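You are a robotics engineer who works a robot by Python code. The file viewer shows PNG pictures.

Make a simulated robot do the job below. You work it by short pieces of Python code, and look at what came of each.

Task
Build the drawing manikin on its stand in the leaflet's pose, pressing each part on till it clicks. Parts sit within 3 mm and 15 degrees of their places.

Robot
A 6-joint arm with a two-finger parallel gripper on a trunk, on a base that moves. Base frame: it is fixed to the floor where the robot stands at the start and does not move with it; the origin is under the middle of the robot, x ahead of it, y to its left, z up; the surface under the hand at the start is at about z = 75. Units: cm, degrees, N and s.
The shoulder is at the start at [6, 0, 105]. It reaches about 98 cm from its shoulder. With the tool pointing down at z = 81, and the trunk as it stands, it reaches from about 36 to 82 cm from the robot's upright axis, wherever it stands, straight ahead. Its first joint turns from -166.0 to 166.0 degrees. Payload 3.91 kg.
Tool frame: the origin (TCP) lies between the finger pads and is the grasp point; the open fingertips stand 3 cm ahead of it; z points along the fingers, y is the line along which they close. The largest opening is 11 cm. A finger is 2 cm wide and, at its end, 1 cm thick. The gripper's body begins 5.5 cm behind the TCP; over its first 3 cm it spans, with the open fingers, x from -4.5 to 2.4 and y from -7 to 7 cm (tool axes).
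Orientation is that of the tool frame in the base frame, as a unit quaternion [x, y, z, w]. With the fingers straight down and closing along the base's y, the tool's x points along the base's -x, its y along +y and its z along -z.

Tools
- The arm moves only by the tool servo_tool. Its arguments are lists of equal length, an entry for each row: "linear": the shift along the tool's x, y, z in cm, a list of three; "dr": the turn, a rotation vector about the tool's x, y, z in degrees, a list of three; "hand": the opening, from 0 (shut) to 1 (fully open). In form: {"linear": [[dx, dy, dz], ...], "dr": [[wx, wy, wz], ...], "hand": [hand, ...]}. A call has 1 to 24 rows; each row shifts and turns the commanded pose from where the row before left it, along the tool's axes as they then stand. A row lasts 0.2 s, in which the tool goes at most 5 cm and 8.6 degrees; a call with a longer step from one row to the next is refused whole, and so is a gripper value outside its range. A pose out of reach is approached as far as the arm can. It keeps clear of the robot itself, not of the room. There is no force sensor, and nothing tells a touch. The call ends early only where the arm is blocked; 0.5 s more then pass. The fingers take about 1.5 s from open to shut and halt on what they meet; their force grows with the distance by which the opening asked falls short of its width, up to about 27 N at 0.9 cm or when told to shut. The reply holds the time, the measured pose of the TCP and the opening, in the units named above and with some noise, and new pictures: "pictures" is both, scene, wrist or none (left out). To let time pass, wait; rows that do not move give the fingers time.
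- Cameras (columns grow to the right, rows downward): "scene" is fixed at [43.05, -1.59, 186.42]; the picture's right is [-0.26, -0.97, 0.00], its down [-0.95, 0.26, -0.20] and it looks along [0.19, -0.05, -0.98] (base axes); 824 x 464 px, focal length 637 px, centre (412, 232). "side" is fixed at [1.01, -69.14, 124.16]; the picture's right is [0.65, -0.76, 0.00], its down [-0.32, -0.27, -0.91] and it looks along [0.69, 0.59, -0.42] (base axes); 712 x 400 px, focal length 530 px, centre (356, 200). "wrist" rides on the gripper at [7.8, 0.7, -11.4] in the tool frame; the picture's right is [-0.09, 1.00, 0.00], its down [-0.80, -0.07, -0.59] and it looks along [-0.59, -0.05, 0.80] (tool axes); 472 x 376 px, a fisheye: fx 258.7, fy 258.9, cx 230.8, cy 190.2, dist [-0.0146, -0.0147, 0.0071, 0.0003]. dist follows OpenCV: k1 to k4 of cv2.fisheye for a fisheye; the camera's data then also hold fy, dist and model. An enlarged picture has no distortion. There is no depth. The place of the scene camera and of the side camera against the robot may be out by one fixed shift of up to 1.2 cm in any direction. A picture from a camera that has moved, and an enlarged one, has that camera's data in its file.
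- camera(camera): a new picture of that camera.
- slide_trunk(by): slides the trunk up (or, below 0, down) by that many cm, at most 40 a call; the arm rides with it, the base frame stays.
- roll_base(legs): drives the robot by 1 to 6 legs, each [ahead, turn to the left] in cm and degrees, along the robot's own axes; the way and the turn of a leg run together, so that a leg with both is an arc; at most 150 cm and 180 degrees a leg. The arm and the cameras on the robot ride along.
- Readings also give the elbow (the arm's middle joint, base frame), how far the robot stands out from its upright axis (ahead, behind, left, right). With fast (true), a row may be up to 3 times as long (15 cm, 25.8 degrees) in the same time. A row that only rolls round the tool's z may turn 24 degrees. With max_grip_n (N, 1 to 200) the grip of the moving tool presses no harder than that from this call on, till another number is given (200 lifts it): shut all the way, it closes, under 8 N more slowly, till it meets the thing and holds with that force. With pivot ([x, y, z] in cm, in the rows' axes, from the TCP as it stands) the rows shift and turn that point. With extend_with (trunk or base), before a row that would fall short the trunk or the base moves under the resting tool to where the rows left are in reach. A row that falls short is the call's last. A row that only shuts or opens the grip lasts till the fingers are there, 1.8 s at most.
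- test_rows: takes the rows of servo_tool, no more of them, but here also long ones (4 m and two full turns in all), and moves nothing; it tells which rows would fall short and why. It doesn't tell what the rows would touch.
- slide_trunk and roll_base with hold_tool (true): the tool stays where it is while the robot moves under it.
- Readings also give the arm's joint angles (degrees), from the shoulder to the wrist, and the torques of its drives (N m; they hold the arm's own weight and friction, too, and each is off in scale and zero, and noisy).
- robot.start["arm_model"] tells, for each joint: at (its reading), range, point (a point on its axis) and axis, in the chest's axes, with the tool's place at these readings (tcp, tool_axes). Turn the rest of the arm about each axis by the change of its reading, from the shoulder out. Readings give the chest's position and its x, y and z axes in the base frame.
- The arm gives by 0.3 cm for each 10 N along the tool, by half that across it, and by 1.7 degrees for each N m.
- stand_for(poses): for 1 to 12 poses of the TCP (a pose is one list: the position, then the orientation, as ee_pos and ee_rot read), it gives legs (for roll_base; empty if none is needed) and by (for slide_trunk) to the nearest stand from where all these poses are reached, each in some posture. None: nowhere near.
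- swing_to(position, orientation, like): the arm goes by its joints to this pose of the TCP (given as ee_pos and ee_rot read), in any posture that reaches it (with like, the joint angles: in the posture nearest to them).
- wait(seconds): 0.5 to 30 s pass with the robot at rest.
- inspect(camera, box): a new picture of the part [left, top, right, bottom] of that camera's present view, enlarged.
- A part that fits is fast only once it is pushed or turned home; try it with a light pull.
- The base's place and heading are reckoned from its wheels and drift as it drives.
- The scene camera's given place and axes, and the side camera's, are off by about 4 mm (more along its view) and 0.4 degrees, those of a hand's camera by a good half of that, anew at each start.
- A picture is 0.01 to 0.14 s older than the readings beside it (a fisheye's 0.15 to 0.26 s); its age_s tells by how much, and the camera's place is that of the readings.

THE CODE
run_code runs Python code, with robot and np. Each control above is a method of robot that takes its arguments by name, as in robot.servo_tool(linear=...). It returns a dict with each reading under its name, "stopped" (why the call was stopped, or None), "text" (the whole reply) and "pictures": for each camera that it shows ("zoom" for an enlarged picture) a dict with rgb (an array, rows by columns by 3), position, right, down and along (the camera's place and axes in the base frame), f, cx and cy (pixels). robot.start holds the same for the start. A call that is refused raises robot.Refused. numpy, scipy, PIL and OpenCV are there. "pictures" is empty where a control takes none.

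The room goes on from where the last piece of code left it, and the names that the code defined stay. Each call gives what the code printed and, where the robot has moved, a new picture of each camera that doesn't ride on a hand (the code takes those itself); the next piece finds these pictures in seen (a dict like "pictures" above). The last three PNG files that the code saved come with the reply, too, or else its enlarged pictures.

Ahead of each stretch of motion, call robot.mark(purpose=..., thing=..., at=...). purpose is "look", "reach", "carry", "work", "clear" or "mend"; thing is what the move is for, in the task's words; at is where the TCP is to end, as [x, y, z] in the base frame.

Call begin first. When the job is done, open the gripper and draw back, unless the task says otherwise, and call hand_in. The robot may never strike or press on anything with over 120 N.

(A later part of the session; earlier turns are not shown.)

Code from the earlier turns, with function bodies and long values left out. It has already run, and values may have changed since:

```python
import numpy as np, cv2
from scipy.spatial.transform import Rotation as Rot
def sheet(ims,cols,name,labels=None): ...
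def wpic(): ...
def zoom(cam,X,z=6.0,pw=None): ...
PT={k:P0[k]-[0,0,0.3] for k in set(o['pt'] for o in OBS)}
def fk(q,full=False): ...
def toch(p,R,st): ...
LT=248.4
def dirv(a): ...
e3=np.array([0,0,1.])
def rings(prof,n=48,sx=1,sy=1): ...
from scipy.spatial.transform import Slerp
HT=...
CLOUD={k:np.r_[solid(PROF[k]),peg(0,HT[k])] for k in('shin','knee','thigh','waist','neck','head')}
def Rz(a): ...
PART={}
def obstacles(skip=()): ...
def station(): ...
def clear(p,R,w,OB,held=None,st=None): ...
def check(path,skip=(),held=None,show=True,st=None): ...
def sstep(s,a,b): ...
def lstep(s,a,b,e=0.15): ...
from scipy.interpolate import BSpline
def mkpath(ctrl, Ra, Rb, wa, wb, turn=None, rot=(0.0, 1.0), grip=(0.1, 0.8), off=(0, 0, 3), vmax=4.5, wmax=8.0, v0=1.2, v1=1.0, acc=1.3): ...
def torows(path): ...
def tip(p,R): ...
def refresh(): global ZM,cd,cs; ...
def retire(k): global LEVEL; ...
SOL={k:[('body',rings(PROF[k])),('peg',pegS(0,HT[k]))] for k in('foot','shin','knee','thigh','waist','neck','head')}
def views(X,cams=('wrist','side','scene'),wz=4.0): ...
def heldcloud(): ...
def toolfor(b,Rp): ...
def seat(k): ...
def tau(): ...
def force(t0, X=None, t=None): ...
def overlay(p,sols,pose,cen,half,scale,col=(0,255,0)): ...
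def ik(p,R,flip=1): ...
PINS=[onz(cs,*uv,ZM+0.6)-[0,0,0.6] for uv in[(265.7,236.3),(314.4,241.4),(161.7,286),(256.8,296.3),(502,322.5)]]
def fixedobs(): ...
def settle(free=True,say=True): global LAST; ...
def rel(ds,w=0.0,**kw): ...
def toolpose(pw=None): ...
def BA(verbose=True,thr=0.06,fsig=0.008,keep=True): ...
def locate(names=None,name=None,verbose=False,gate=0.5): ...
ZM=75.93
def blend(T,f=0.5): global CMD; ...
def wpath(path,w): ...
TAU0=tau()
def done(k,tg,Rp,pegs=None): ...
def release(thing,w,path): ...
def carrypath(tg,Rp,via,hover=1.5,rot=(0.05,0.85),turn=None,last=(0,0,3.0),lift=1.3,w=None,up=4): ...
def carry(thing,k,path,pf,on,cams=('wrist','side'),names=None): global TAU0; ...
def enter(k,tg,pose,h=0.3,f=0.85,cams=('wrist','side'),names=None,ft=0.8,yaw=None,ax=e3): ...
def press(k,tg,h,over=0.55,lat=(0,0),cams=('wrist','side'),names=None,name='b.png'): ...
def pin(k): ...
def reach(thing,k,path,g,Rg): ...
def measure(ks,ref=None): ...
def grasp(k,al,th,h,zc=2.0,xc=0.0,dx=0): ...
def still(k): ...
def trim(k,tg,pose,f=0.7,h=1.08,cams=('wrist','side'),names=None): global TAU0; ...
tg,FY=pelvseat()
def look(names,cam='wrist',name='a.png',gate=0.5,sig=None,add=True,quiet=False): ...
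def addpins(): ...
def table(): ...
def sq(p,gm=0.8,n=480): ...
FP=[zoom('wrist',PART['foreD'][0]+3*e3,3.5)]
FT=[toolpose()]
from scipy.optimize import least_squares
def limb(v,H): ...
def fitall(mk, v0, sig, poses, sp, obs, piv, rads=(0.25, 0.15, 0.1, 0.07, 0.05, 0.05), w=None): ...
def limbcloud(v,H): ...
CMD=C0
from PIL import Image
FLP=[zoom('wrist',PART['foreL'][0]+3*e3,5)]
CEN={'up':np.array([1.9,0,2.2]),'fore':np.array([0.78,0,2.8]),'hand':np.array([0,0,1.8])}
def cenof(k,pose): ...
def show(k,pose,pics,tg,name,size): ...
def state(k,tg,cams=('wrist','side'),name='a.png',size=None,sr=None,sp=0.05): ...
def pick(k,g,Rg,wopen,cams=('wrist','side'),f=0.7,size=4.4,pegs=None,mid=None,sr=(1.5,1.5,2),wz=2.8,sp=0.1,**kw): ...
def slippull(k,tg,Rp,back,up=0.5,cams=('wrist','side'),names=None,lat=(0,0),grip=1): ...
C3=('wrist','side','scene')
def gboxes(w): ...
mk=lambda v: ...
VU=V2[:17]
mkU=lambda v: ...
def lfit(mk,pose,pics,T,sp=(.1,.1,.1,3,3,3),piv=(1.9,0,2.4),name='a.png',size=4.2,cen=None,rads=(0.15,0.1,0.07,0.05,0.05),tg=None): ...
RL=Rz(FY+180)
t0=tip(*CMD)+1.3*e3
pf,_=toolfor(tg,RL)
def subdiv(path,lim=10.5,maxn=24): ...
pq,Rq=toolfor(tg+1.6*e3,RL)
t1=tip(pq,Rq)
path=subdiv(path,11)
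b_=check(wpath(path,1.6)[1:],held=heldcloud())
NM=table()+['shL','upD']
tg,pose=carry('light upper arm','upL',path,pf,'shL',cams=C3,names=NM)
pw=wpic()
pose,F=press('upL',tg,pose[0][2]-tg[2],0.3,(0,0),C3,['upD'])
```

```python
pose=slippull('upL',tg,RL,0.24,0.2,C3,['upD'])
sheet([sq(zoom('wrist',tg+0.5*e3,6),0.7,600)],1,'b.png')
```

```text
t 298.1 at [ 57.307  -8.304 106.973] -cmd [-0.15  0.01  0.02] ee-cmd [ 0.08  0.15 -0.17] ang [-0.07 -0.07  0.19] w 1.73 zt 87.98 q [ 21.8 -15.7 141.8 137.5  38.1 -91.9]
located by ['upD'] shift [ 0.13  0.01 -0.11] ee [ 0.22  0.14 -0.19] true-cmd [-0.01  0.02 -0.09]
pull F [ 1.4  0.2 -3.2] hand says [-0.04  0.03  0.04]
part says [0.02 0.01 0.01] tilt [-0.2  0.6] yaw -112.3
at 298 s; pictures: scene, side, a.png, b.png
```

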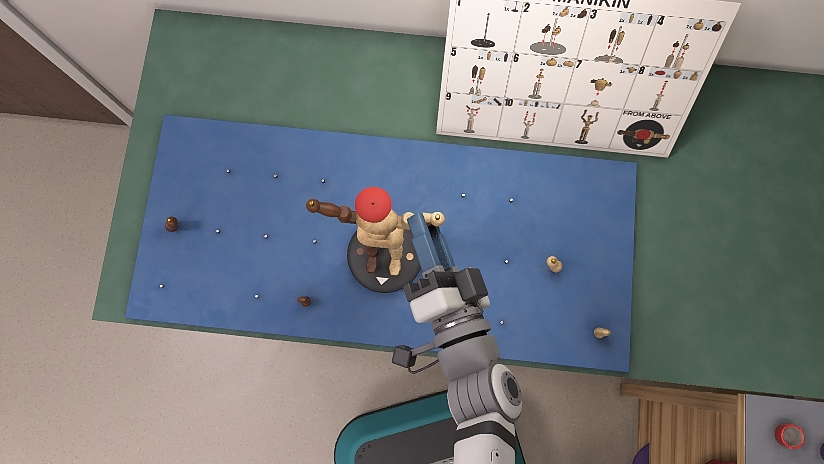

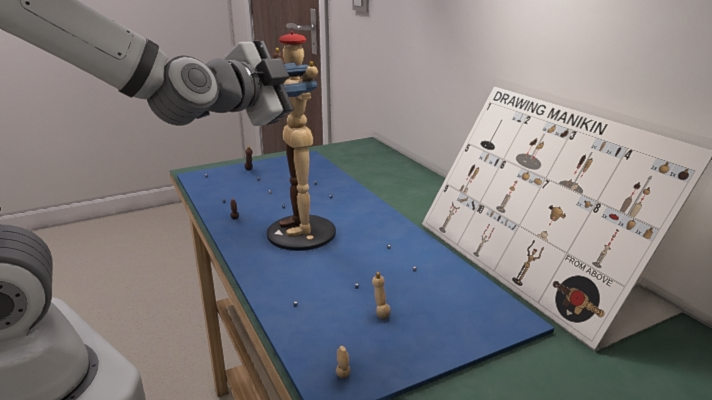

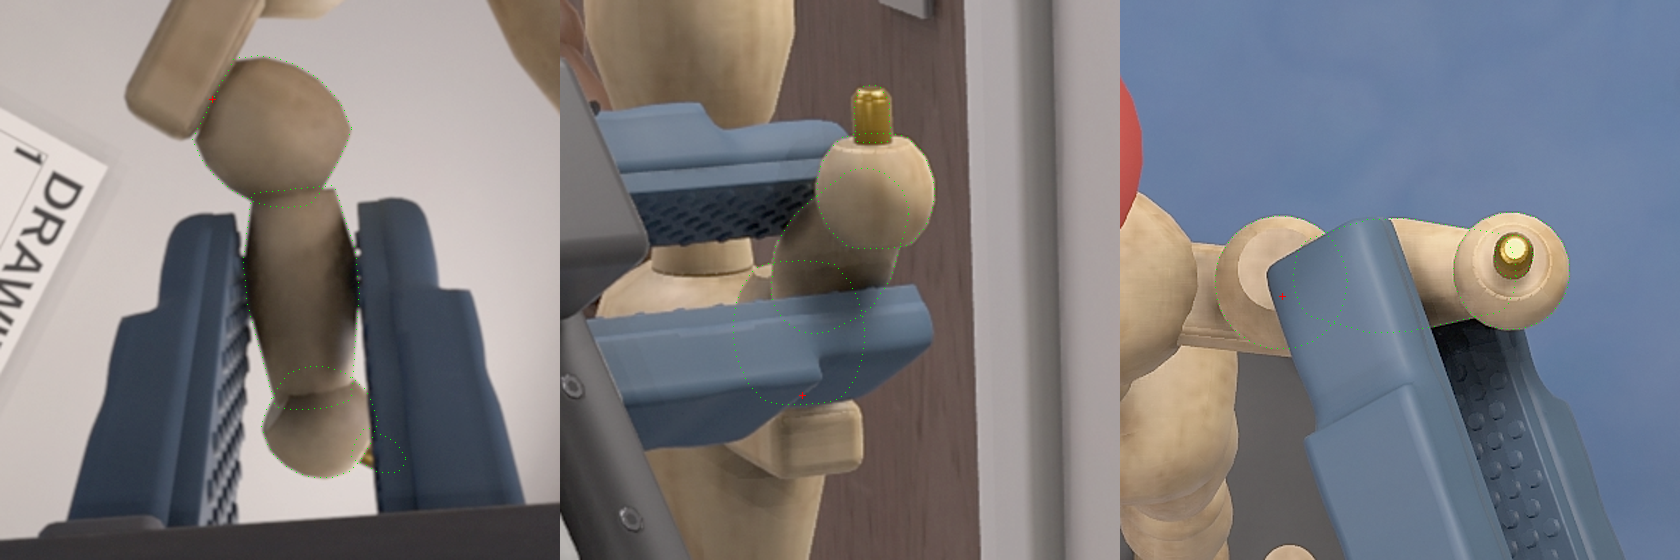

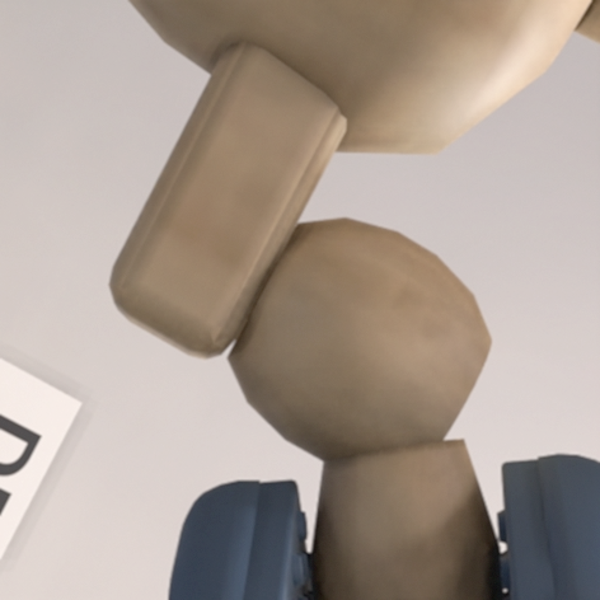

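```python
done('upL',tg,RL,pegs={'upL':(3.6,4.63)})
retire('shL');del PT['shL']
print({n:(X.min(0).round(2),X.max(0).round(2)) for n,X in SOL['fore']})
FD=[zoom(c,cenof('foreD',PART['foreD']),6) for c in('scene','side')];FL=[zoom(c,cenof('foreL',PART['foreL']),6) for c in('scene','side')]
obsF=[(p,0,None,0) for p in FD]+[(FP[0],0,FT[0],5.2),(FP[1],0,FT[1],6.2)]+[(p,1,None,0) for p in FL+FLP]
vF=np.array([1.55,1.04,2.0,0.66,0.88,1.55,0.52,0.25,1.8,1.4,4.7,0.62,0.3,0.8,0.5,0.78,0.58,6.0])
sgF=np.array([0.3,0.1,0.15,0.1,0.1,0.15,0.1,0.2,0.2,0.2,0.2,0.1,0.06,0.1,0.06,0.1,0.1,0.2])
mk=lambda v:limb(v[:17],v[17])+[('^btop',rings([(v[2],v[3])],48))]
p0=[(np.array([*PART[k][0][:2],ZM]),PART[k][1]) for k in('foreD','foreL')]
vF,psF=fitall(mk,vF,sgF,p0,[[.15,.15,.02,3,3,4]]*2,obsF,[0,0,0],rads=(0.3,0.2,0.15,0.12,0.1,0.07,0.05,0.05,0.05))
for b,R in psF: print(b.round(2),np.degrees(R[:2,2]).round(1),(b+R@[vF[0],0,vF[17]+0.34]).round(2))
print(PT['foreD'],PT['foreL'])
sheet([overlay(p,mk(vF),psF[i],psF[i][0]+psF[i][1]@[0.8,0,3.2],4.0,480) for p,i,_,_ in obsF],4,'a.png')
```

```text
{'ball': (array([-1.04, -1.04,  0.  ]), array([1.04, 1.04, 2.  ])), 'tball': (array([ 0.65, -0.9 ,  4.5 ]), array([2.45, 0.9 , 6.  ])), '~shaft': (array([-0.31, -0.8 ,  1.54]), array([1.93, 0.8 , 4.9 ])), 'peg': (array([ 1.27, -0.28,  6.  ]), array([1.84, 0.28, 6.78]))}
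med 0.012 v [1.48 1.05 2.06 0.66 0.9  1.57 0.31 0.57 1.73 1.33 4.75 0.63 0.3  0.77 0.51 0.79 0.63 6.06]
 pose 0 [76.64 31.87 75.93] z [-0.016 -0.025  1.   ] yaw -111.1 sd [0.01 0.01 0.01] [0.6 0.5 1.4]
 pose 1 [ 51.98 -30.44  75.94] z [0.022 0.029 0.999] yaw 69.7 sd [0.02 0.02 0.02] [0.6 0.6 1.7]
[76.64 31.87 75.93] [-0.9 -1.4] [76.01 30.33 82.29]
[ 51.98 -30.44  75.94] [1.3 1.6] [ 52.63 -28.87  82.29]
[75.992 30.345 82.269] [ 52.627 -28.898  82.198]
at 298 s; pictures: a.png
```

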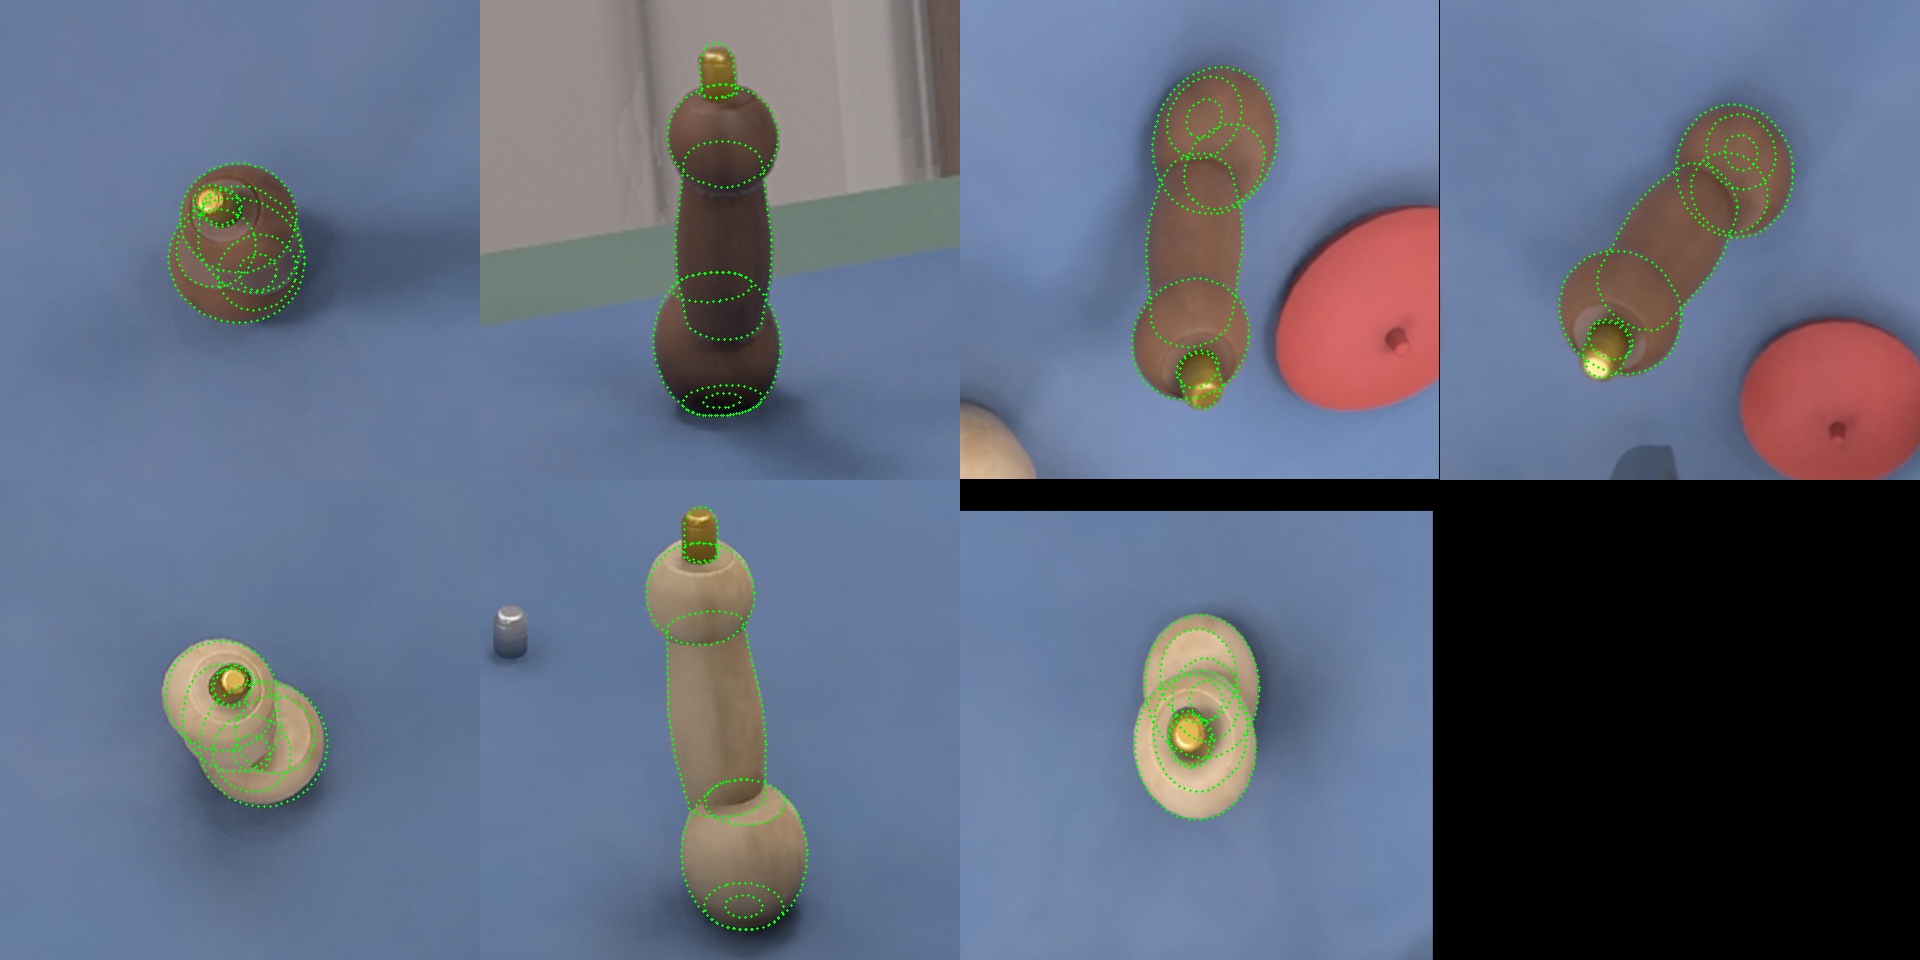

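```python
v0=vF.copy();v0[1:7]=VU[1:7];s0=sgF.copy();s0[1:7]=0.005
vF,psF=fitall(mk,v0,s0,psF,[[.15,.15,.02,3,3,4]]*2,obsF,[0,0,0],rads=(0.12,0.1,0.07,0.05,0.05,0.05))
for b,R in psF: print(b.round(2),np.degrees(R[:2,2]).round(1),(b+R@[vF[0],0,vF[17]+0.34]).round(2))
VF=vF[:17];HT['fore']=vF[17];SOL['fore']=[s for s in limb(VF,HT['fore']) if s[0][0] not in '_^'];CLOUD['fore']=limbcloud(VF,HT['fore'])
PART['foreD'],PART['foreL']=psF
mkF=lambda v:limb(VF,HT['fore'])+[('^btop',rings([(VF[2],VF[3])],48))]
def jpath(ctrl,Ra,Rb,wa,wb,rot=(0.1,0.9),grip=(0.25,0.7),vmax=4.5,wmax=8.0,qmax=11,v0=1.2,v1=1.0,acc=1.3):
    # the wrist's joints go evenly from one end to the other while the fingertips follow the curve
    st=station();o=np.array([st[0],st[1],st[3]]);ctrl=np.array(ctrl,float);n=len(ctrl);k=min(3,n-1);t=np.r_[[0]*k,np.linspace(0,1,n-k+1),[1]*k];u=np.linspace(0,1,240);C=BSpline(t,ctrl,k)(u)
    s=np.r_[0,np.cumsum(np.linalg.norm(np.diff(C,axis=0),axis=1))];s/=s[-1];f=lstep(s,*rot)
    P=[];Rs=[];Q=[];q=ik(*toch(C[0]-3*Ra[:,2],Ra,st))
    qa=lambda c:ik(*toch(c-3*Ra[:,2],Ra,st));qb=lambda c:ik(*toch(c-3*Rb[:,2],Rb,st))
    ia=np.searchsorted(s,rot[0]);ib=min(np.searchsorted(s,rot[1]),239);wa_=qa(C[ia])[3:];wb_=qb(C[ib])[3:]
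    for i,(c,ff) in enumerate(zip(C,f)):
        if i<=ia: R=Ra;q=qa(c)
        elif i>=ib: R=Rb;q=qb(c)
        else:
            wj=wa_+ff*(wb_-wa_);q3=least_squares(lambda x:tip(*fk(np.r_[x,wj]))+o-c,q[:3]).x;q=np.r_[q3,wj];R=fk(q)[1]
        P.append(c-3*R[:,2]);Rs.append(R);Q.append(q)
    P=np.array(P);Rs=np.array(Rs);Q=np.array(Q);W=wa+(wb-wa)*sstep(s,*grip)
    dp=np.maximum(np.linalg.norm(np.diff(P,axis=0),axis=1),np.linalg.norm(np.diff(C,axis=0),axis=1));da=np.degrees((Rot.from_matrix(Rs[:-1]).inv()*Rot.from_matrix(Rs[1:])).magnitude());L=np.cumsum(dp)
    v=np.minimum(vmax,np.minimum(np.sqrt(v0**2+2*acc*L),np.sqrt(v1**2+2*acc*(L[-1]-L))))
    T=np.r_[0,np.cumsum(np.max([dp/v,da/wmax,np.abs(np.diff(Q,axis=0)).max(1)/qmax],0)+1e-9)];N=int(np.ceil(T[-1]));x=np.interp(np.linspace(0,T[-1],N+1),T,np.arange(240))
    sl=Slerp(np.arange(240),Rot.from_matrix(Rs))
    return [(np.array([np.interp(a,np.arange(240),P[:,j]) for j in range(3)]),sl(a).as_matrix(),float(np.interp(a,np.arange(240),W))) for a in x]
g,Rg=grasp('foreL',LT,15,1.01,2.45,0.1);pre=g-5.0*Rg[:,2]+0.5*dirv(LT)
t0=tip(*CMD);print(t0,g,pre,ik(*toch(pre-3*Rg[:,2],Rg,station())).round())
ctrl=[t0,t0-4.5*CMD[1][:,2],[52,-16,104],[50,-29,95],pre+[-0.6,-1.5,5],pre]
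path=jpath(ctrl,CMD[1],Rg,3.0,3.8,rot=(0.1,0.88))
check(path,skip=['upL']);check(path,skip=[n for n in list(PART)+list(fixedobs()) if n!='upL']);check(mkpath([pre,g],Rg,Rg,3.8,3.8))
print(np.array([np.r_[tip(a,b),ik(*toch(a,b,station()))] for a,b,c in path]).round().astype(int))
```

```text
med 0.011 v [1.42 1.05 2.02 0.67 0.89 1.55 0.53 0.59 1.72 1.27 4.77 0.63 0.3  0.77 0.51 0.79 0.63 6.02]
 pose 0 [76.65 31.88 75.94] z [-0.022 -0.038  0.999] yaw -111.0 sd [0.01 0.01 0.01] [0.5 0.5 1.3]
 pose 1 [ 51.97 -30.46  75.96] z [0.035 0.04  0.999] yaw 71.2 sd [0.02 0.02 0.01] [0.5 0.6 1.6]
[76.65 31.88 75.94] [-1.3 -2.2] [76.01 30.31 82.23]
[ 51.97 -30.46  75.96] [2.  2.3] [ 52.65 -28.86  82.24]
[ 60.434  -8.173 106.663] [ 52.09  -30.193  76.464] [ 51.43  -31.861  81.294] [  47.   24.  103.   16.   61. -124.]
clear: {'tip': (1.04, 'chest', 0), 'finger': (2.18, 'chest', 0)} rows 22
  q min [  22  -22  100   15   38 -124] max [ 57  24 147 138  67 -84] end [  47   24  103   16   61 -124] max step [6 5 4 8 4 4]
clear: {'tip': (0.55, 'upL', 0), 'finger': (1.13, 'upL', 0)} rows 22
  q min [  22  -22  100   15   38 -124] max [ 57  24 147 138  67 -84] end [  47   24  103   16   61 -124] max step [6 5 4 8 4 4]
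clear: {'tip': (0.28, 'mat', 3), 'finger': (1.15, 'foreL', 3), 'body': (2.86, 'foreL', 3), 'box': (2.82, 'foreL', 3)} rows 3
  q min [  45   24  103   16   54 -125] max [  47   27  107   17   61 -124] end [  45   27  107   17   54 -125] max step [1 1 2 1 3 0]
[[  60   -8  107   22  -16  142  138   38  -92]
 [  59   -8  107   24  -19  144  134   38  -88]
 [  56  -10  106   30  -21  146  127   41  -84]
 [  54  -13  105   36  -22  147  121   43  -87]
 [  53  -14  104   41  -21  146  113   45  -89]
 [  53  -16  104   45  -20  144  106   46  -92]
 [  52  -17  103   49  -18  142   98   48  -94]
 [  52  -19  102   51  -16  140   91   50  -97]
 [  52  -20  101   54  -13  137   84   51  -99]
 [  51  -22  100   55  -11  133   77   53 -102]
 [  51  -23   99   56   -8  130   70   55 -104]
 [  51  -24   98   57   -5  126   63   56 -106]
 [  51  -25   97   57   -2  123   57   57 -108]
 [  51  -26   96   56    0  119   51   59 -110]
 [  51  -27   95   55    3  116   45   60 -112]
 [  51  -28   94   54    6  113   40   61 -114]
 [  51  -29   93   53    8  110   34   63 -116]
 [  51  -30   92   52   11  107   28   64 -118]
 [  51  -31   90   50   13  104   23   65 -120]
 [  51  -32   89   48   16  102   17   67 -122]
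 [  51  -32   85   48   21  100   15   66 -123]
 [  51  -32   83   47   23  102   15   63 -124]
 [  51  -32   81   47   24  103   16   61 -124]]
at 298 s; pictures: none, as the robot has not moved
```

```python
g,Rg=grasp('foreL',LT+1,15,1.01,2.45,0.1);pre=g-5.0*Rg[:,2]+0.5*dirv(LT)
ctrl=[t0,t0-3.6*CMD[1][:,2],[56,-17,103],[52.5,-29,95],pre+[-0.4,-1.5,5],pre]
path=jpath(ctrl,CMD[1],Rg,3.0,3.8,rot=(0.1,0.88))
check(path,skip=['upL']);OB=obstacles([n for n in list(PART)+list(fixedobs()) if n!='upL']);print([round(min(v[0] for v in clear(a,b,c,OB)[0].values()),2) for a,b,c in path[:8]])
print(np.array([np.r_[tip(a,b),ik(*toch(a,b,station()))] for a,b,c in path]).round().astype(int))
lin,dr,h=torows(path);r=robot.test_rows(linear=lin,dr=dr,hand=h);print(r['text'])
```

```text
clear: {'tip': (1.04, 'chest', 0), 'finger': (2.18, 'chest', 0)} rows 22
  q min [  22  -18   99   15   38 -125] max [ 54  24 145 138  67 -86] end [  47   24  103   15   61 -125] max step [6 4 3 8 4 3]
[0.55, 0.51, 1.11, 2.99, 4.53, 6.07, 7.61, 9.17]
[[  60   -8  107   22  -16  142  138   38  -92]
 [  59   -9  107   25  -18  143  133   39  -89]
 [  57  -11  106   31  -18  145  128   43  -86]
 [  56  -14  104   37  -17  144  121   44  -88]
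 [  56  -15  103   40  -15  143  113   46  -91]
 [  56  -17  103   44  -13  141  106   48  -93]
 [  55  -18  102   47  -11  138   98   49  -95]
 [  55  -20  101   49   -9  135   91   51  -98]
 [  55  -21  100   51   -7  132   84   52 -100]
 [  54  -22   99   53   -5  129   77   54 -102]
 [  54  -24   98   54   -2  126   71   55 -105]
 [  54  -25   97   54    0  123   64   57 -107]
 [  53  -26   96   54    2  119   58   58 -109]
 [  53  -27   95   54    4  116   52   59 -111]
 [  53  -28   94   54    6  113   46   61 -113]
 [  53  -29   93   53    8  110   40   62 -115]
 [  52  -30   92   52   11  107   34   63 -116]
 [  52  -30   91   51   13  105   29   64 -118]
 [  52  -31   90   49   15  103   23   65 -120]
 [  52  -32   89   48   17  100   18   67 -122]
 [  51  -32   85   47   21   99   15   67 -123]
 [  51  -32   83   47   23  102   15   63 -124]
 [  51  -32   81   47   24  103   15   61 -125]]
every row is in reach
at 298 s; pictures: scene, side
```

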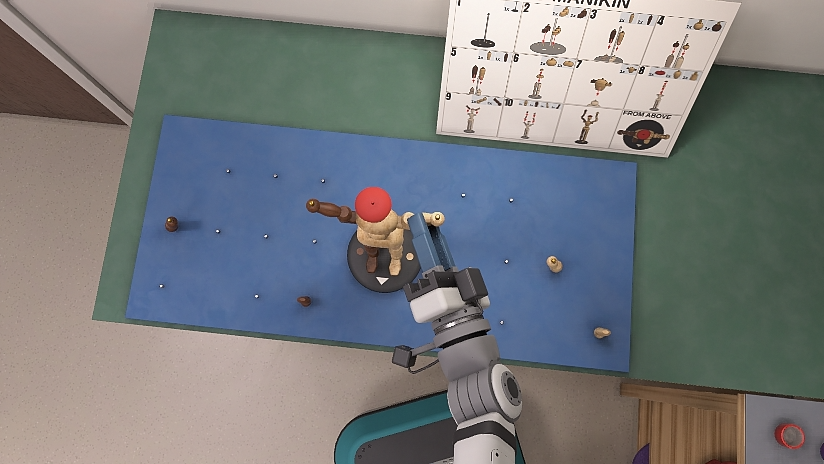

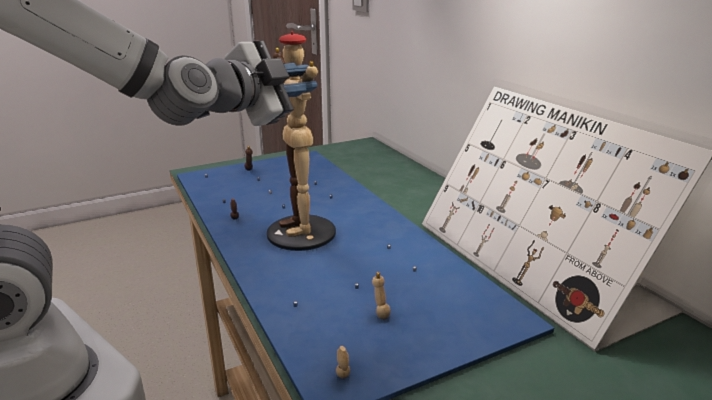

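```python
z=CMD[1][:,2];t1=t0-2.2*z
ctrl=[t1,t1+[-1.5,-1.0,-0.3],[55.5,-18,103],[52.5,-29,95],pre+[-0.4,-1.5,5],pre]
p2=jpath(ctrl,CMD[1],Rg,3.2,3.8,rot=(0.03,0.88),v0=2.0)
path=[(CMD[0],CMD[1],3.2),(CMD[0]-0.9*z,CMD[1],3.2)]+p2
b_=check(path,skip=['upL']);print([round(min(v[0] for v in clear(a,b,c,OB)[0].values()),2) for a,b,c in path[:8]],len(path))
lin,dr,h=torows(path);r=robot.test_rows(linear=lin[:24],dr=dr[:24],hand=h[:24]);print(r['text'])
assert 'every row' in r['text'] and len(path)<=25
release('light upper arm',3.2,path)
T=reach('light forearm','foreL',path,g,Rg)
print(addpins())
measure(['upD','upL'])
print(still('foreL'),PT['foreL'])
pics=views(cenof('foreL',PART['foreL']),('wrist','side'),2.8)
pF=lfit(mkF,PART['foreL'],pics,T,sp=(.1,.1,.03,1.5,1.5,3),piv=(0,0,0),cen=CEN['fore'],size=4.5)
sheet([sq(zoom('scene',PART['chest'][0]+7*e3,3.5),0.8,600),sq(zoom('side',PART['chest'][0]+6*e3,4),0.8,600)],2,'b.png')
```

```text
clear: {'tip': (1.04, 'chest', 0), 'finger': (2.18, 'chest', 0)} rows 23
  q min [  22  -20   99   15   38 -125] max [ 54  24 145 138  67 -86] end [  47   24  103   15   61 -125] max step [6 4 3 8 4 2]
[0.65, 0.67, 1.16, 1.14, 2.26, 3.67, 5.22, 6.82] 24
every row is in reach
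t 304.3 at [ 51.076 -32.261  84.268] -cmd [-0.1   0.33  0.08] ee-cmd [0.11 0.22 0.05] ang [-0.16  0.04  0.11] w 3.74 zt 87.98 q [  46.4   23.7  103.    15.3   60.8 -124.2]
located by ['pin4', 'pin8'] shift [ 0.16 -0.03  0.01] ee [ 0.2  -0.11 -0.03] true-cmd [0.06 0.3  0.08]
['pin7', 'pin9', 'pin10', 'pin13', 'pin15']
upD views 7 from stand [ 7.76 -0.15 31.41]
upL views 1 from stand [-7.8  -0.09 31.43]
wrist sees foreL [0.03 0.06]
True [ 52.623 -28.892  82.204]
med 0.008 v [0.]
 pose 0 [ 52.04 -30.38  75.89] z [0.013 0.035 0.999] yaw 69.0 sd [0.02 0.02 0.02] [0.5 0.5 1.4]
at 304 s; pictures: scene, side, a.png, b.png
```

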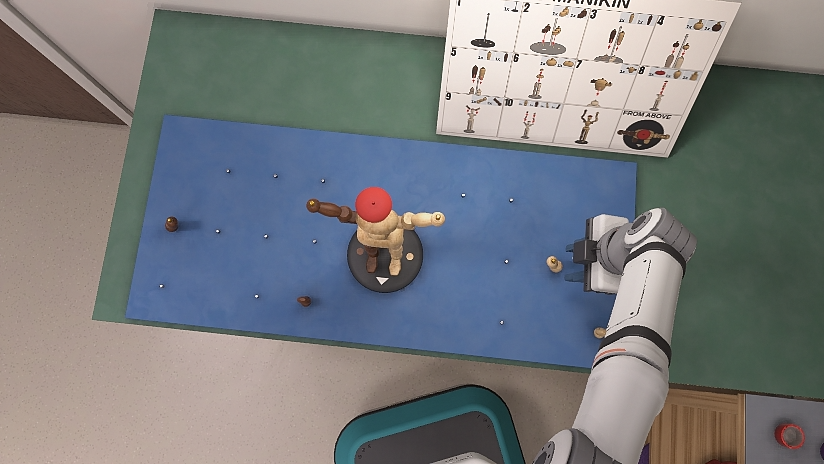

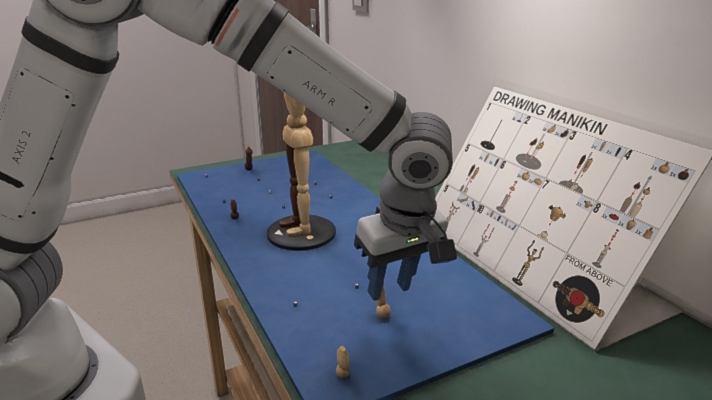

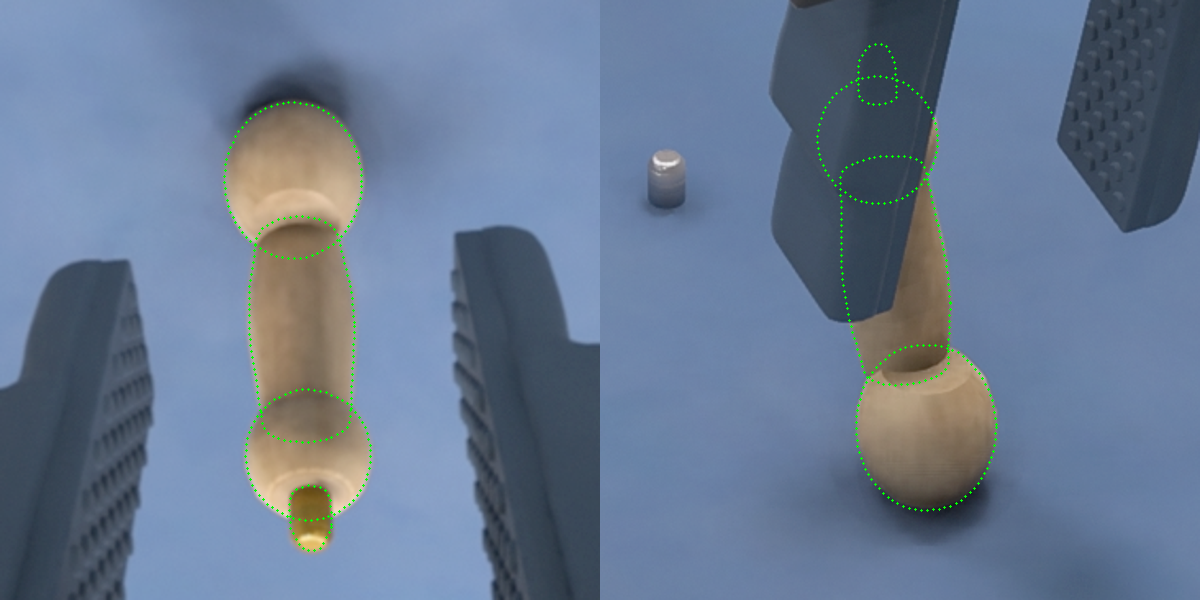

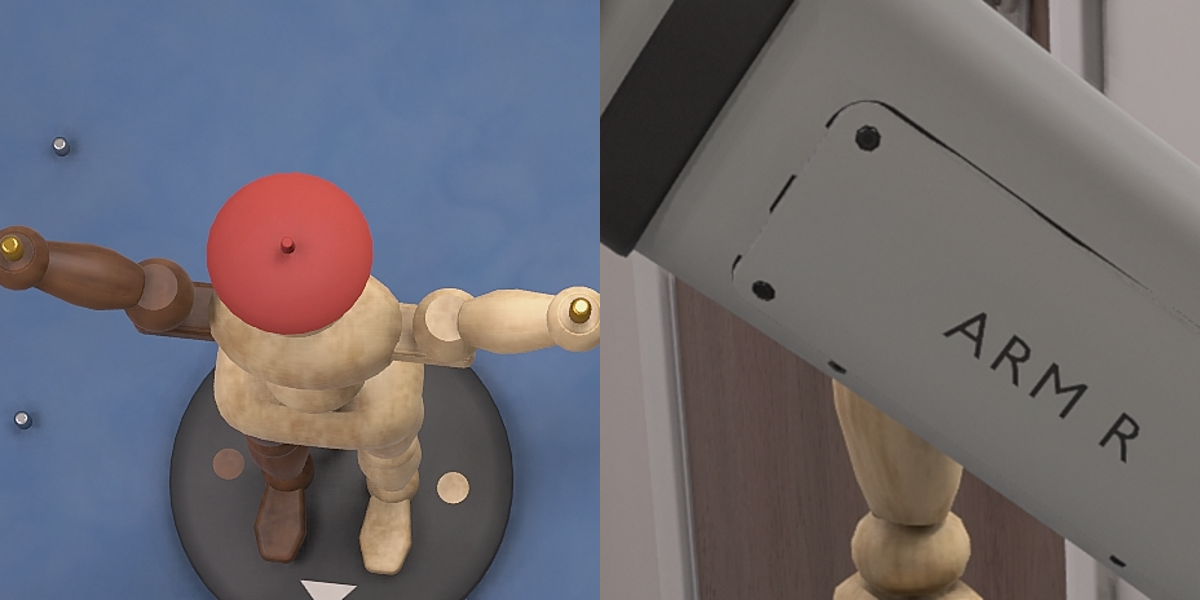

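```python
PART['foreL']=pF
g,Rg=grasp('foreL',LT+0.5,15,1.03,2.45,0.1);bpin=pin('foreL')
T=pick('foreL',g+0.03*e3,Rg,3.8,sr=(1.2,1.2,1.5),f=0.6)
PINS.append(bpin);print('tip',tip(*T)-g)
CMD[0]=CMD[0]+0.4*(T[0]-CMD[0])
tg=seat('upL');Rp=Rz(FY)
path,pf,mc=carrypath(tg+[0.1,0,0],Rp,[[53,-28,98],[56,-17,115]],hover=1.4,last=(-0.6,-1.5,4.0),up=8)
print(np.array([tip(a,b) for a,b,c in path]).round(1),mc)
```

```text
t 306.7 at [ 51.736 -30.777  79.453] -cmd [-0.13  0.07  0.11] ee-cmd [0.06 0.01 0.02] ang [-0.18 -0.3   0.03] w 2.0 zt 87.98 q [  44.9   26.7  107.1   17.2   53.4 -124.9]
located by [] shift [ 0.09 -0.03 -0.05] ee [ 0.18 -0.05 -0.09] true-cmd [-0.03  0.04  0.07]
foreL fit base [ 52.011 -30.392  75.934] shift [-0.03  -0.014  0.045] turn [-0.5 -2.   1.2] tilt [-1.3  2.5] yaw 70.2 sd [0.02 0.04 0.05] [1.  0.7 1.3] med|e| 0.006
in hand [ 0.461 -0.002  3.471]
tip [-0.018  0.032  0.095]
clear: {'tip': (1.25, 'pins', 0), 'finger': (3.43, 'pins', 0), 'held': (0.67, 'pins', 0)} rows 13
  q min [  20    8   72   15   55 -124] max [ 45  26 106  17 101 -86] end [ 20   8  78  17  95 -86] max step [5 3 4 1 6 5]
clear: {'tip': (0.63, 'upL', 0), 'finger': (2.23, 'upL', 0)} rows 1
  q min [ 20   8  80  17  92 -87] max [ 20   8  80  17  92 -87] end [ 20   8  80  17  92 -87] max step [0 0 0 0 0 0]
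  lean [247.2  16.8]
[[ 52.1 -30.1  76.5]
 [ 52.1 -30.1  77.8]
 [ 52.1 -30.1  80.2]
 [ 52.2 -29.9  83.7]
 [ 52.4 -29.4  88. ]
 [ 52.7 -28.5  92.1]
 [ 53.1 -27.3  96.2]
 [ 53.6 -25.7 100.2]
 [ 54.2 -23.7 104. ]
 [ 54.9 -21.4 107.5]
 [ 55.7 -18.8 110.8]
 [ 56.9 -15.5 113.4]
 [ 58.3 -12.1 113.8]
 [ 59.1 -10.3 112.1]
 [ 59.4  -9.6 110.7]] 0.6653611060920992
at 307 s; pictures: scene, side, a.png
```

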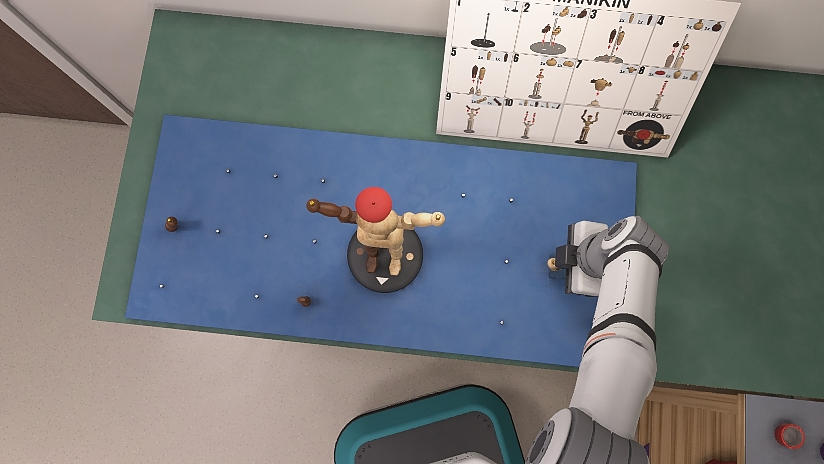

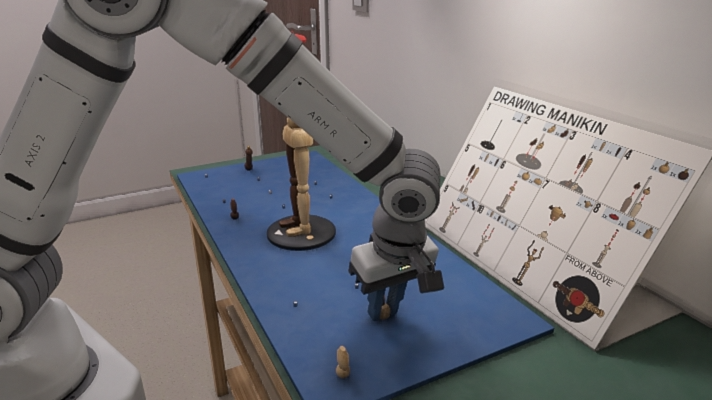

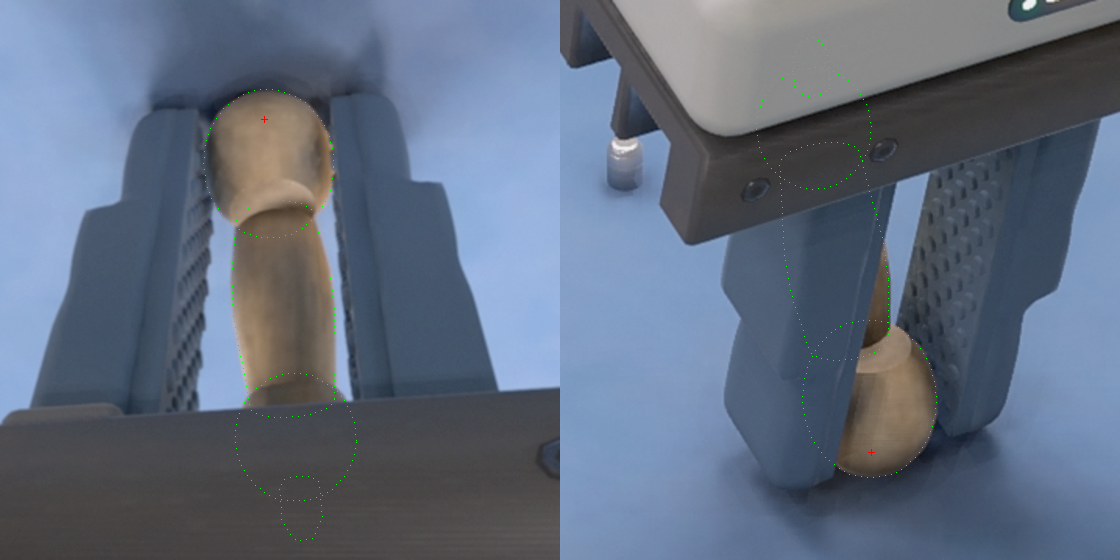

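```python
NM=table()+['upL','upD']
tg,pose=carry('light forearm','foreL',path,pf,'upL',cams=C3,names=NM)
print(look(['upL'],'side',name=None),look(['upL'],'scene',name=None) is None)
BA(False);refresh();print(seat('upL')-tg)
```

```text
t 310.4 at [ 58.778 -10.58  113.738] -cmd [-0.34 -0.11  0.13] ee-cmd [-0.25 -0.09 -0.03] ang [ 0.08 -0.27  0.09] w 2.0 zt 87.98 q [ 20.7   8.2  78.2  17.   94.4 -86.5]
located by ['pin3', 'pin5', 'pin11', 'pin12', 'upL'] shift [ 0.08 -0.05 -0.1 ] ee [ 0.09  0.02 -0.16] true-cmd [-0.26 -0.16  0.03]
hand says [-0.17 -0.14  1.56] [-0.3 -0.1] part says [-0.15 -0.11  1.56] tilt [-1.1 -1. ] yaw 68.6
upL side d=81 off [-0.009 -0.045] 0.41
{'upL': ({'position': array([  1.566, -69.223, 124.156]), 'right': array([ 0.657, -0.754, -0.003]), 'down': array([-0.317, -0.273, -0.908]), 'along': array([ 0.684,  0.598, -0.418]), 'f': np.float64(3156.264532582455), 'cx': 621.7, 'cy': 1003.0, 'age_s': 0.046, 'rgb': array([[[ 93,  88,  89],
        [ 94,  88,  89],
        [ 88,  83,  84],
        ...,
        [149, 139, 138],
        [150, 140, 140],
        [149, 138, 140]],

       [[ 94,  90,  89],
        [ 91,  86,  86],
        [ 90,  84,  85],
        ...,
        [149, 139, 139],
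        [149, 139, 140],
        [149, 139, 141]],

       [[ 96,  91,  90],
        [ 92,  87,  87],
        [ 90,  85,  85],
        ...,
        [149, 139, 140],
        [148, 138, 139],
        [147, 138, 139]],

       ...,

       [[127, 115, 113],
        [125, 115, 112],
        [125, 114, 111],
        ...,
        [139, 132, 130],
        [140, 132, 130],
        [140, 133, 130]],

       [[125, 114, 112],
        [127, 116, 114],
        [125, 114, 111],
        ...,
        [139, 132, 130],
        [139, 132, 130],
        [140, 132, 130]],

       [[125, 114, 111],
        [125, 114, 111],
        [126, 114, 112],
        ...,
        [140, 132, 130],
        [141, 132, 132],
        [140, 130, 130]]], shape=(400, 712, 3), dtype=uint8), 'raw': (array([  1.01, -69.14, 124.16]), array([[ 0.654, -0.317,  0.687],
       [-0.756, -0.274,  0.594],
       [-0.   , -0.908, -0.419]])), 'cam': 'side', 'st': 1, 'fk': np.float64(0.9981545594960486), 'g': array([[[0.547, 0.529, 0.531],
        [0.543, 0.524, 0.527],
        [0.53 , 0.511, 0.514],
        ...,
        [0.725, 0.695, 0.694],
        [0.726, 0.696, 0.697],
        [0.725, 0.694, 0.698]],

       [[0.548, 0.532, 0.531],
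        [0.542, 0.523, 0.524],
        [0.531, 0.511, 0.514],
        ...,
        [0.724, 0.695, 0.695],
        [0.724, 0.695, 0.697],
        [0.723, 0.694, 0.699]],

       [[0.552, 0.535, 0.533],
        [0.544, 0.526, 0.525],
        [0.533, 0.514, 0.516],
        ...,
        [0.724, 0.695, 0.697],
        [0.723, 0.694, 0.696],
        [0.721, 0.694, 0.696]],

       ...,

       [[0.656, 0.62 , 0.612],
        [0.654, 0.62 , 0.611],
        [0.651, 0.617, 0.609],
        ...,
        [0.696, 0.674, 0.668],
        [0.697, 0.674, 0.668],
        [0.698, 0.675, 0.668]],

       [[0.654, 0.618, 0.611],
        [0.654, 0.62 , 0.612],
        [0.652, 0.617, 0.609],
        ...,
        [0.697, 0.674, 0.668],
        [0.697, 0.674, 0.668],
        [0.698, 0.673, 0.668]],

       [[0.652, 0.617, 0.608],
        [0.653, 0.618, 0.609],
        [0.654, 0.617, 0.61 ],
        ...,
        [0.698, 0.674, 0.669],
        [0.699, 0.673, 0.67 ],
        [0.698, 0.67 , 0.669]]], shape=(400, 712, 3), dtype=float32)}, array([357.614, 199.686]))} False
[-0.009 -0.003  0.039]
at 310 s; pictures: scene, side, a.png
```

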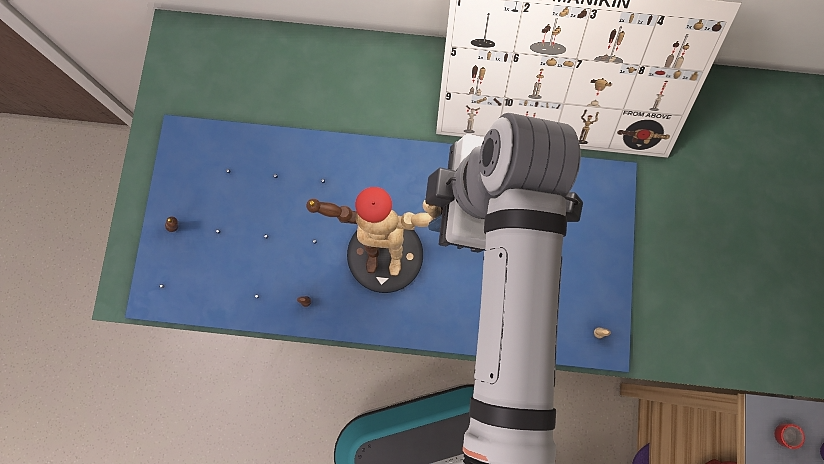

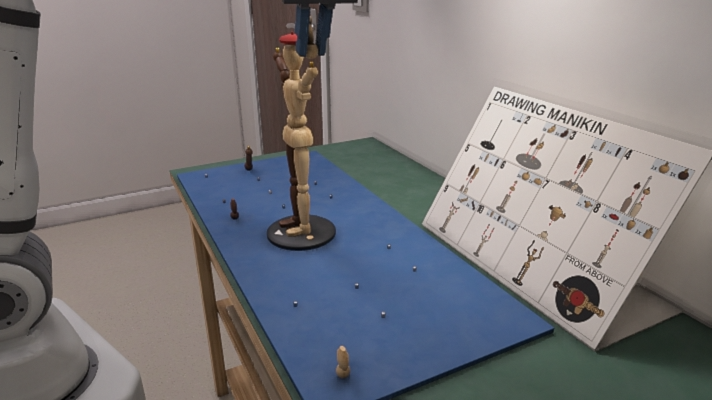

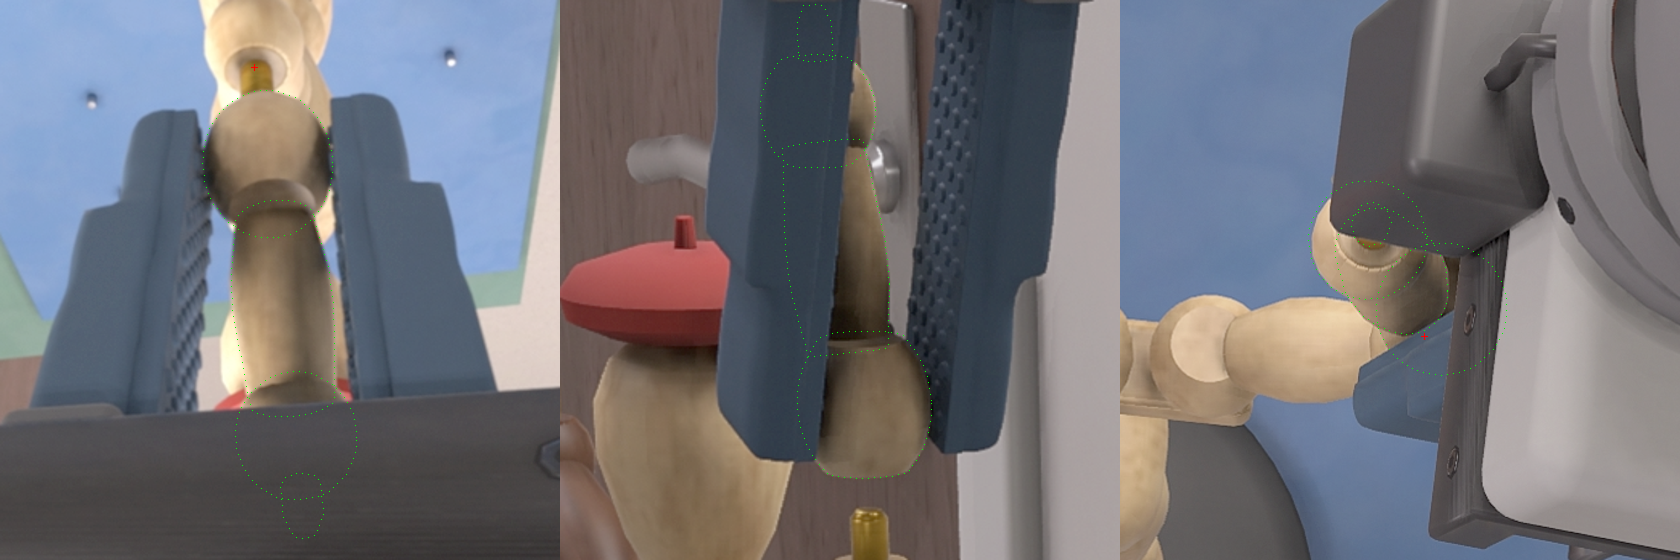

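```python
tg=seat('upL');blend(toolpose(),0.75)
pose=enter('foreL',tg,pose,cams=C3,names=table()+['upD'],yaw=FY,f=0.9);F=force(TAU0);h=pose[0][2]-tg[2]
if h<0.55 and F[2]<3.5 and np.hypot(*(pose[0]-tg)[:2])<0.16:
    robot.mark(purpose='work',thing='light forearm',at=pf.round(2).tolist())
    pose,F=press('foreL',tg,h,0.4,(0,0),C3,table())
```

```text
in hand [ 0.437 -0.015  3.496]
t 311.9 at [ 59.005 -10.61  112.827] -cmd [-0.1  -0.17  0.4 ] ee-cmd [ 0.07 -0.22  0.3 ] ang [ 0.16 -0.14  0.08] w 2.0 zt 88.02 q [ 20.3   8.9  78.4  16.1  93.9 -86.2]
  res 554 pin5 wrist [-0.053 -0.033]
located by ['pin5', 'pin6', 'pin11', 'pin12'] shift [ 0.2  -0.02 -0.05] ee [ 0.17 -0.05 -0.1 ] true-cmd [ 0.11 -0.2   0.34]
F [-0.4 -1.8  6.7]
hand says [ 0.16 -0.16  0.64] [-0.3 -0.3] part says [ 0.15 -0.16  0.68] tilt [-0.2 -1.1] yaw 68.4
at 312 s; pictures: scene, side, a.png
```

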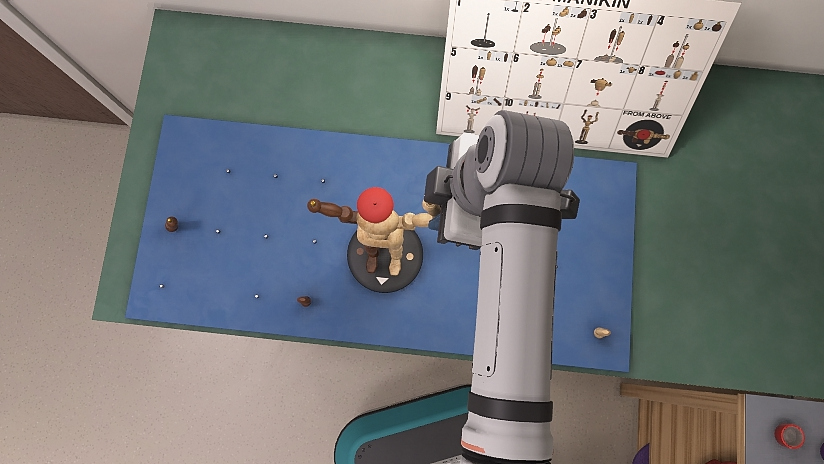

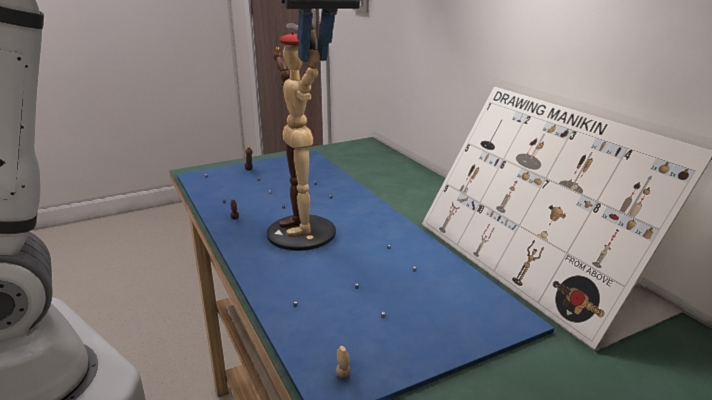

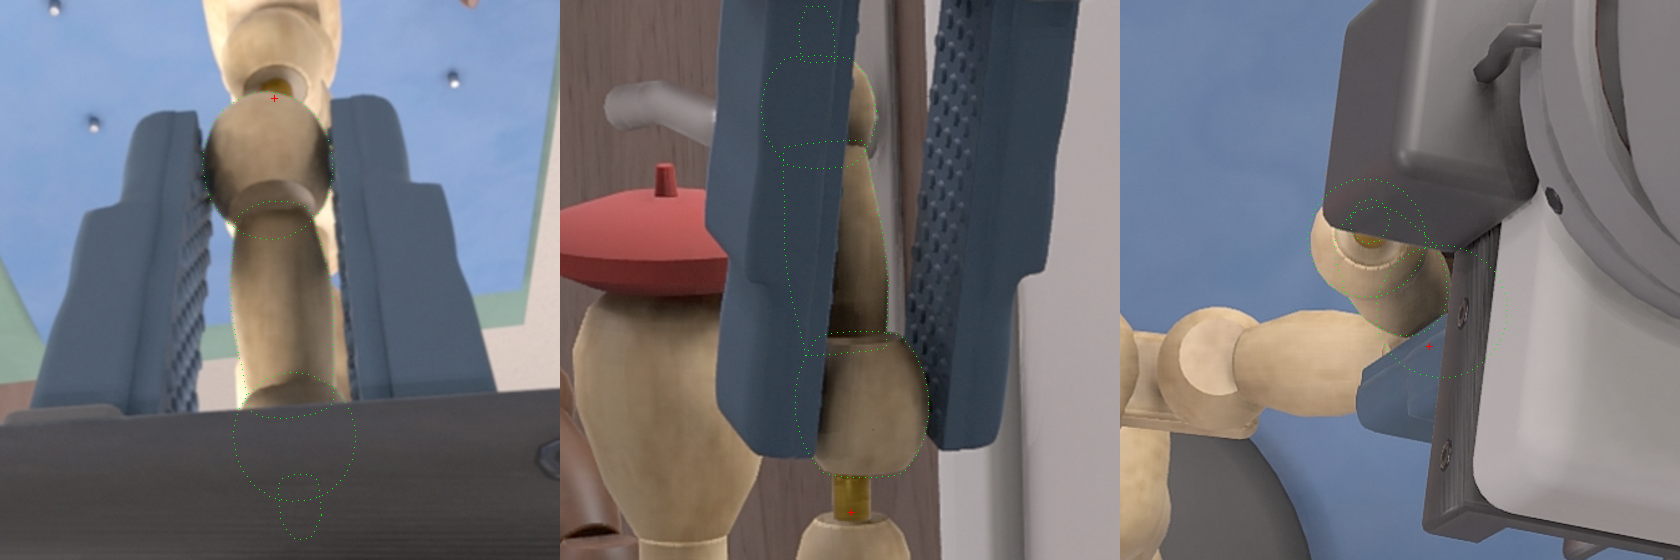

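```python
robot.mark(purpose='mend',thing='light forearm',at=(CMD[0]+[-0.1,0.1,0.7]).round(2).tolist())
rel([[0,0,0.45],[-0.09,0.1,0.25]]);T=settle();T=locate(table()+['upL']);TAU0=tau()
o=look(['upL'],'side',name=None);o=look(['upD'],'scene',name=None,add=False)
pose=state('foreL',tg,C3)
```

```text
t 313.0 at [ 59.125 -10.441 112.991] -cmd [ 0.11 -0.1  -0.14] ee-cmd [ 0.14 -0.21 -0.15] ang [ 0.23 -0.06 -0.06] w 2.0 zt 88.04 q [ 20.1   8.8  78.2  16.1  94.3 -85.9]
  res 554 pin5 wrist [-0.055 -0.031]
located by ['pin5', 'pin6', 'pin11', 'pin12'] shift [-0.02  0.05 -0.01] ee [ 0.03 -0.11 -0.01] true-cmd [ 0.09 -0.05 -0.15]
upL side d=81 off [-0.006 -0.021] 0.39
upD scene d=78 off [ 0.005 -0.001] 0.4
hand says [0.06 0.09 0.84] [-0.2 -0.4] part says [0.05 0.1  0.88] tilt [-0.5 -1.9] yaw 68.2
at 313 s; pictures: scene, side, a.png
```

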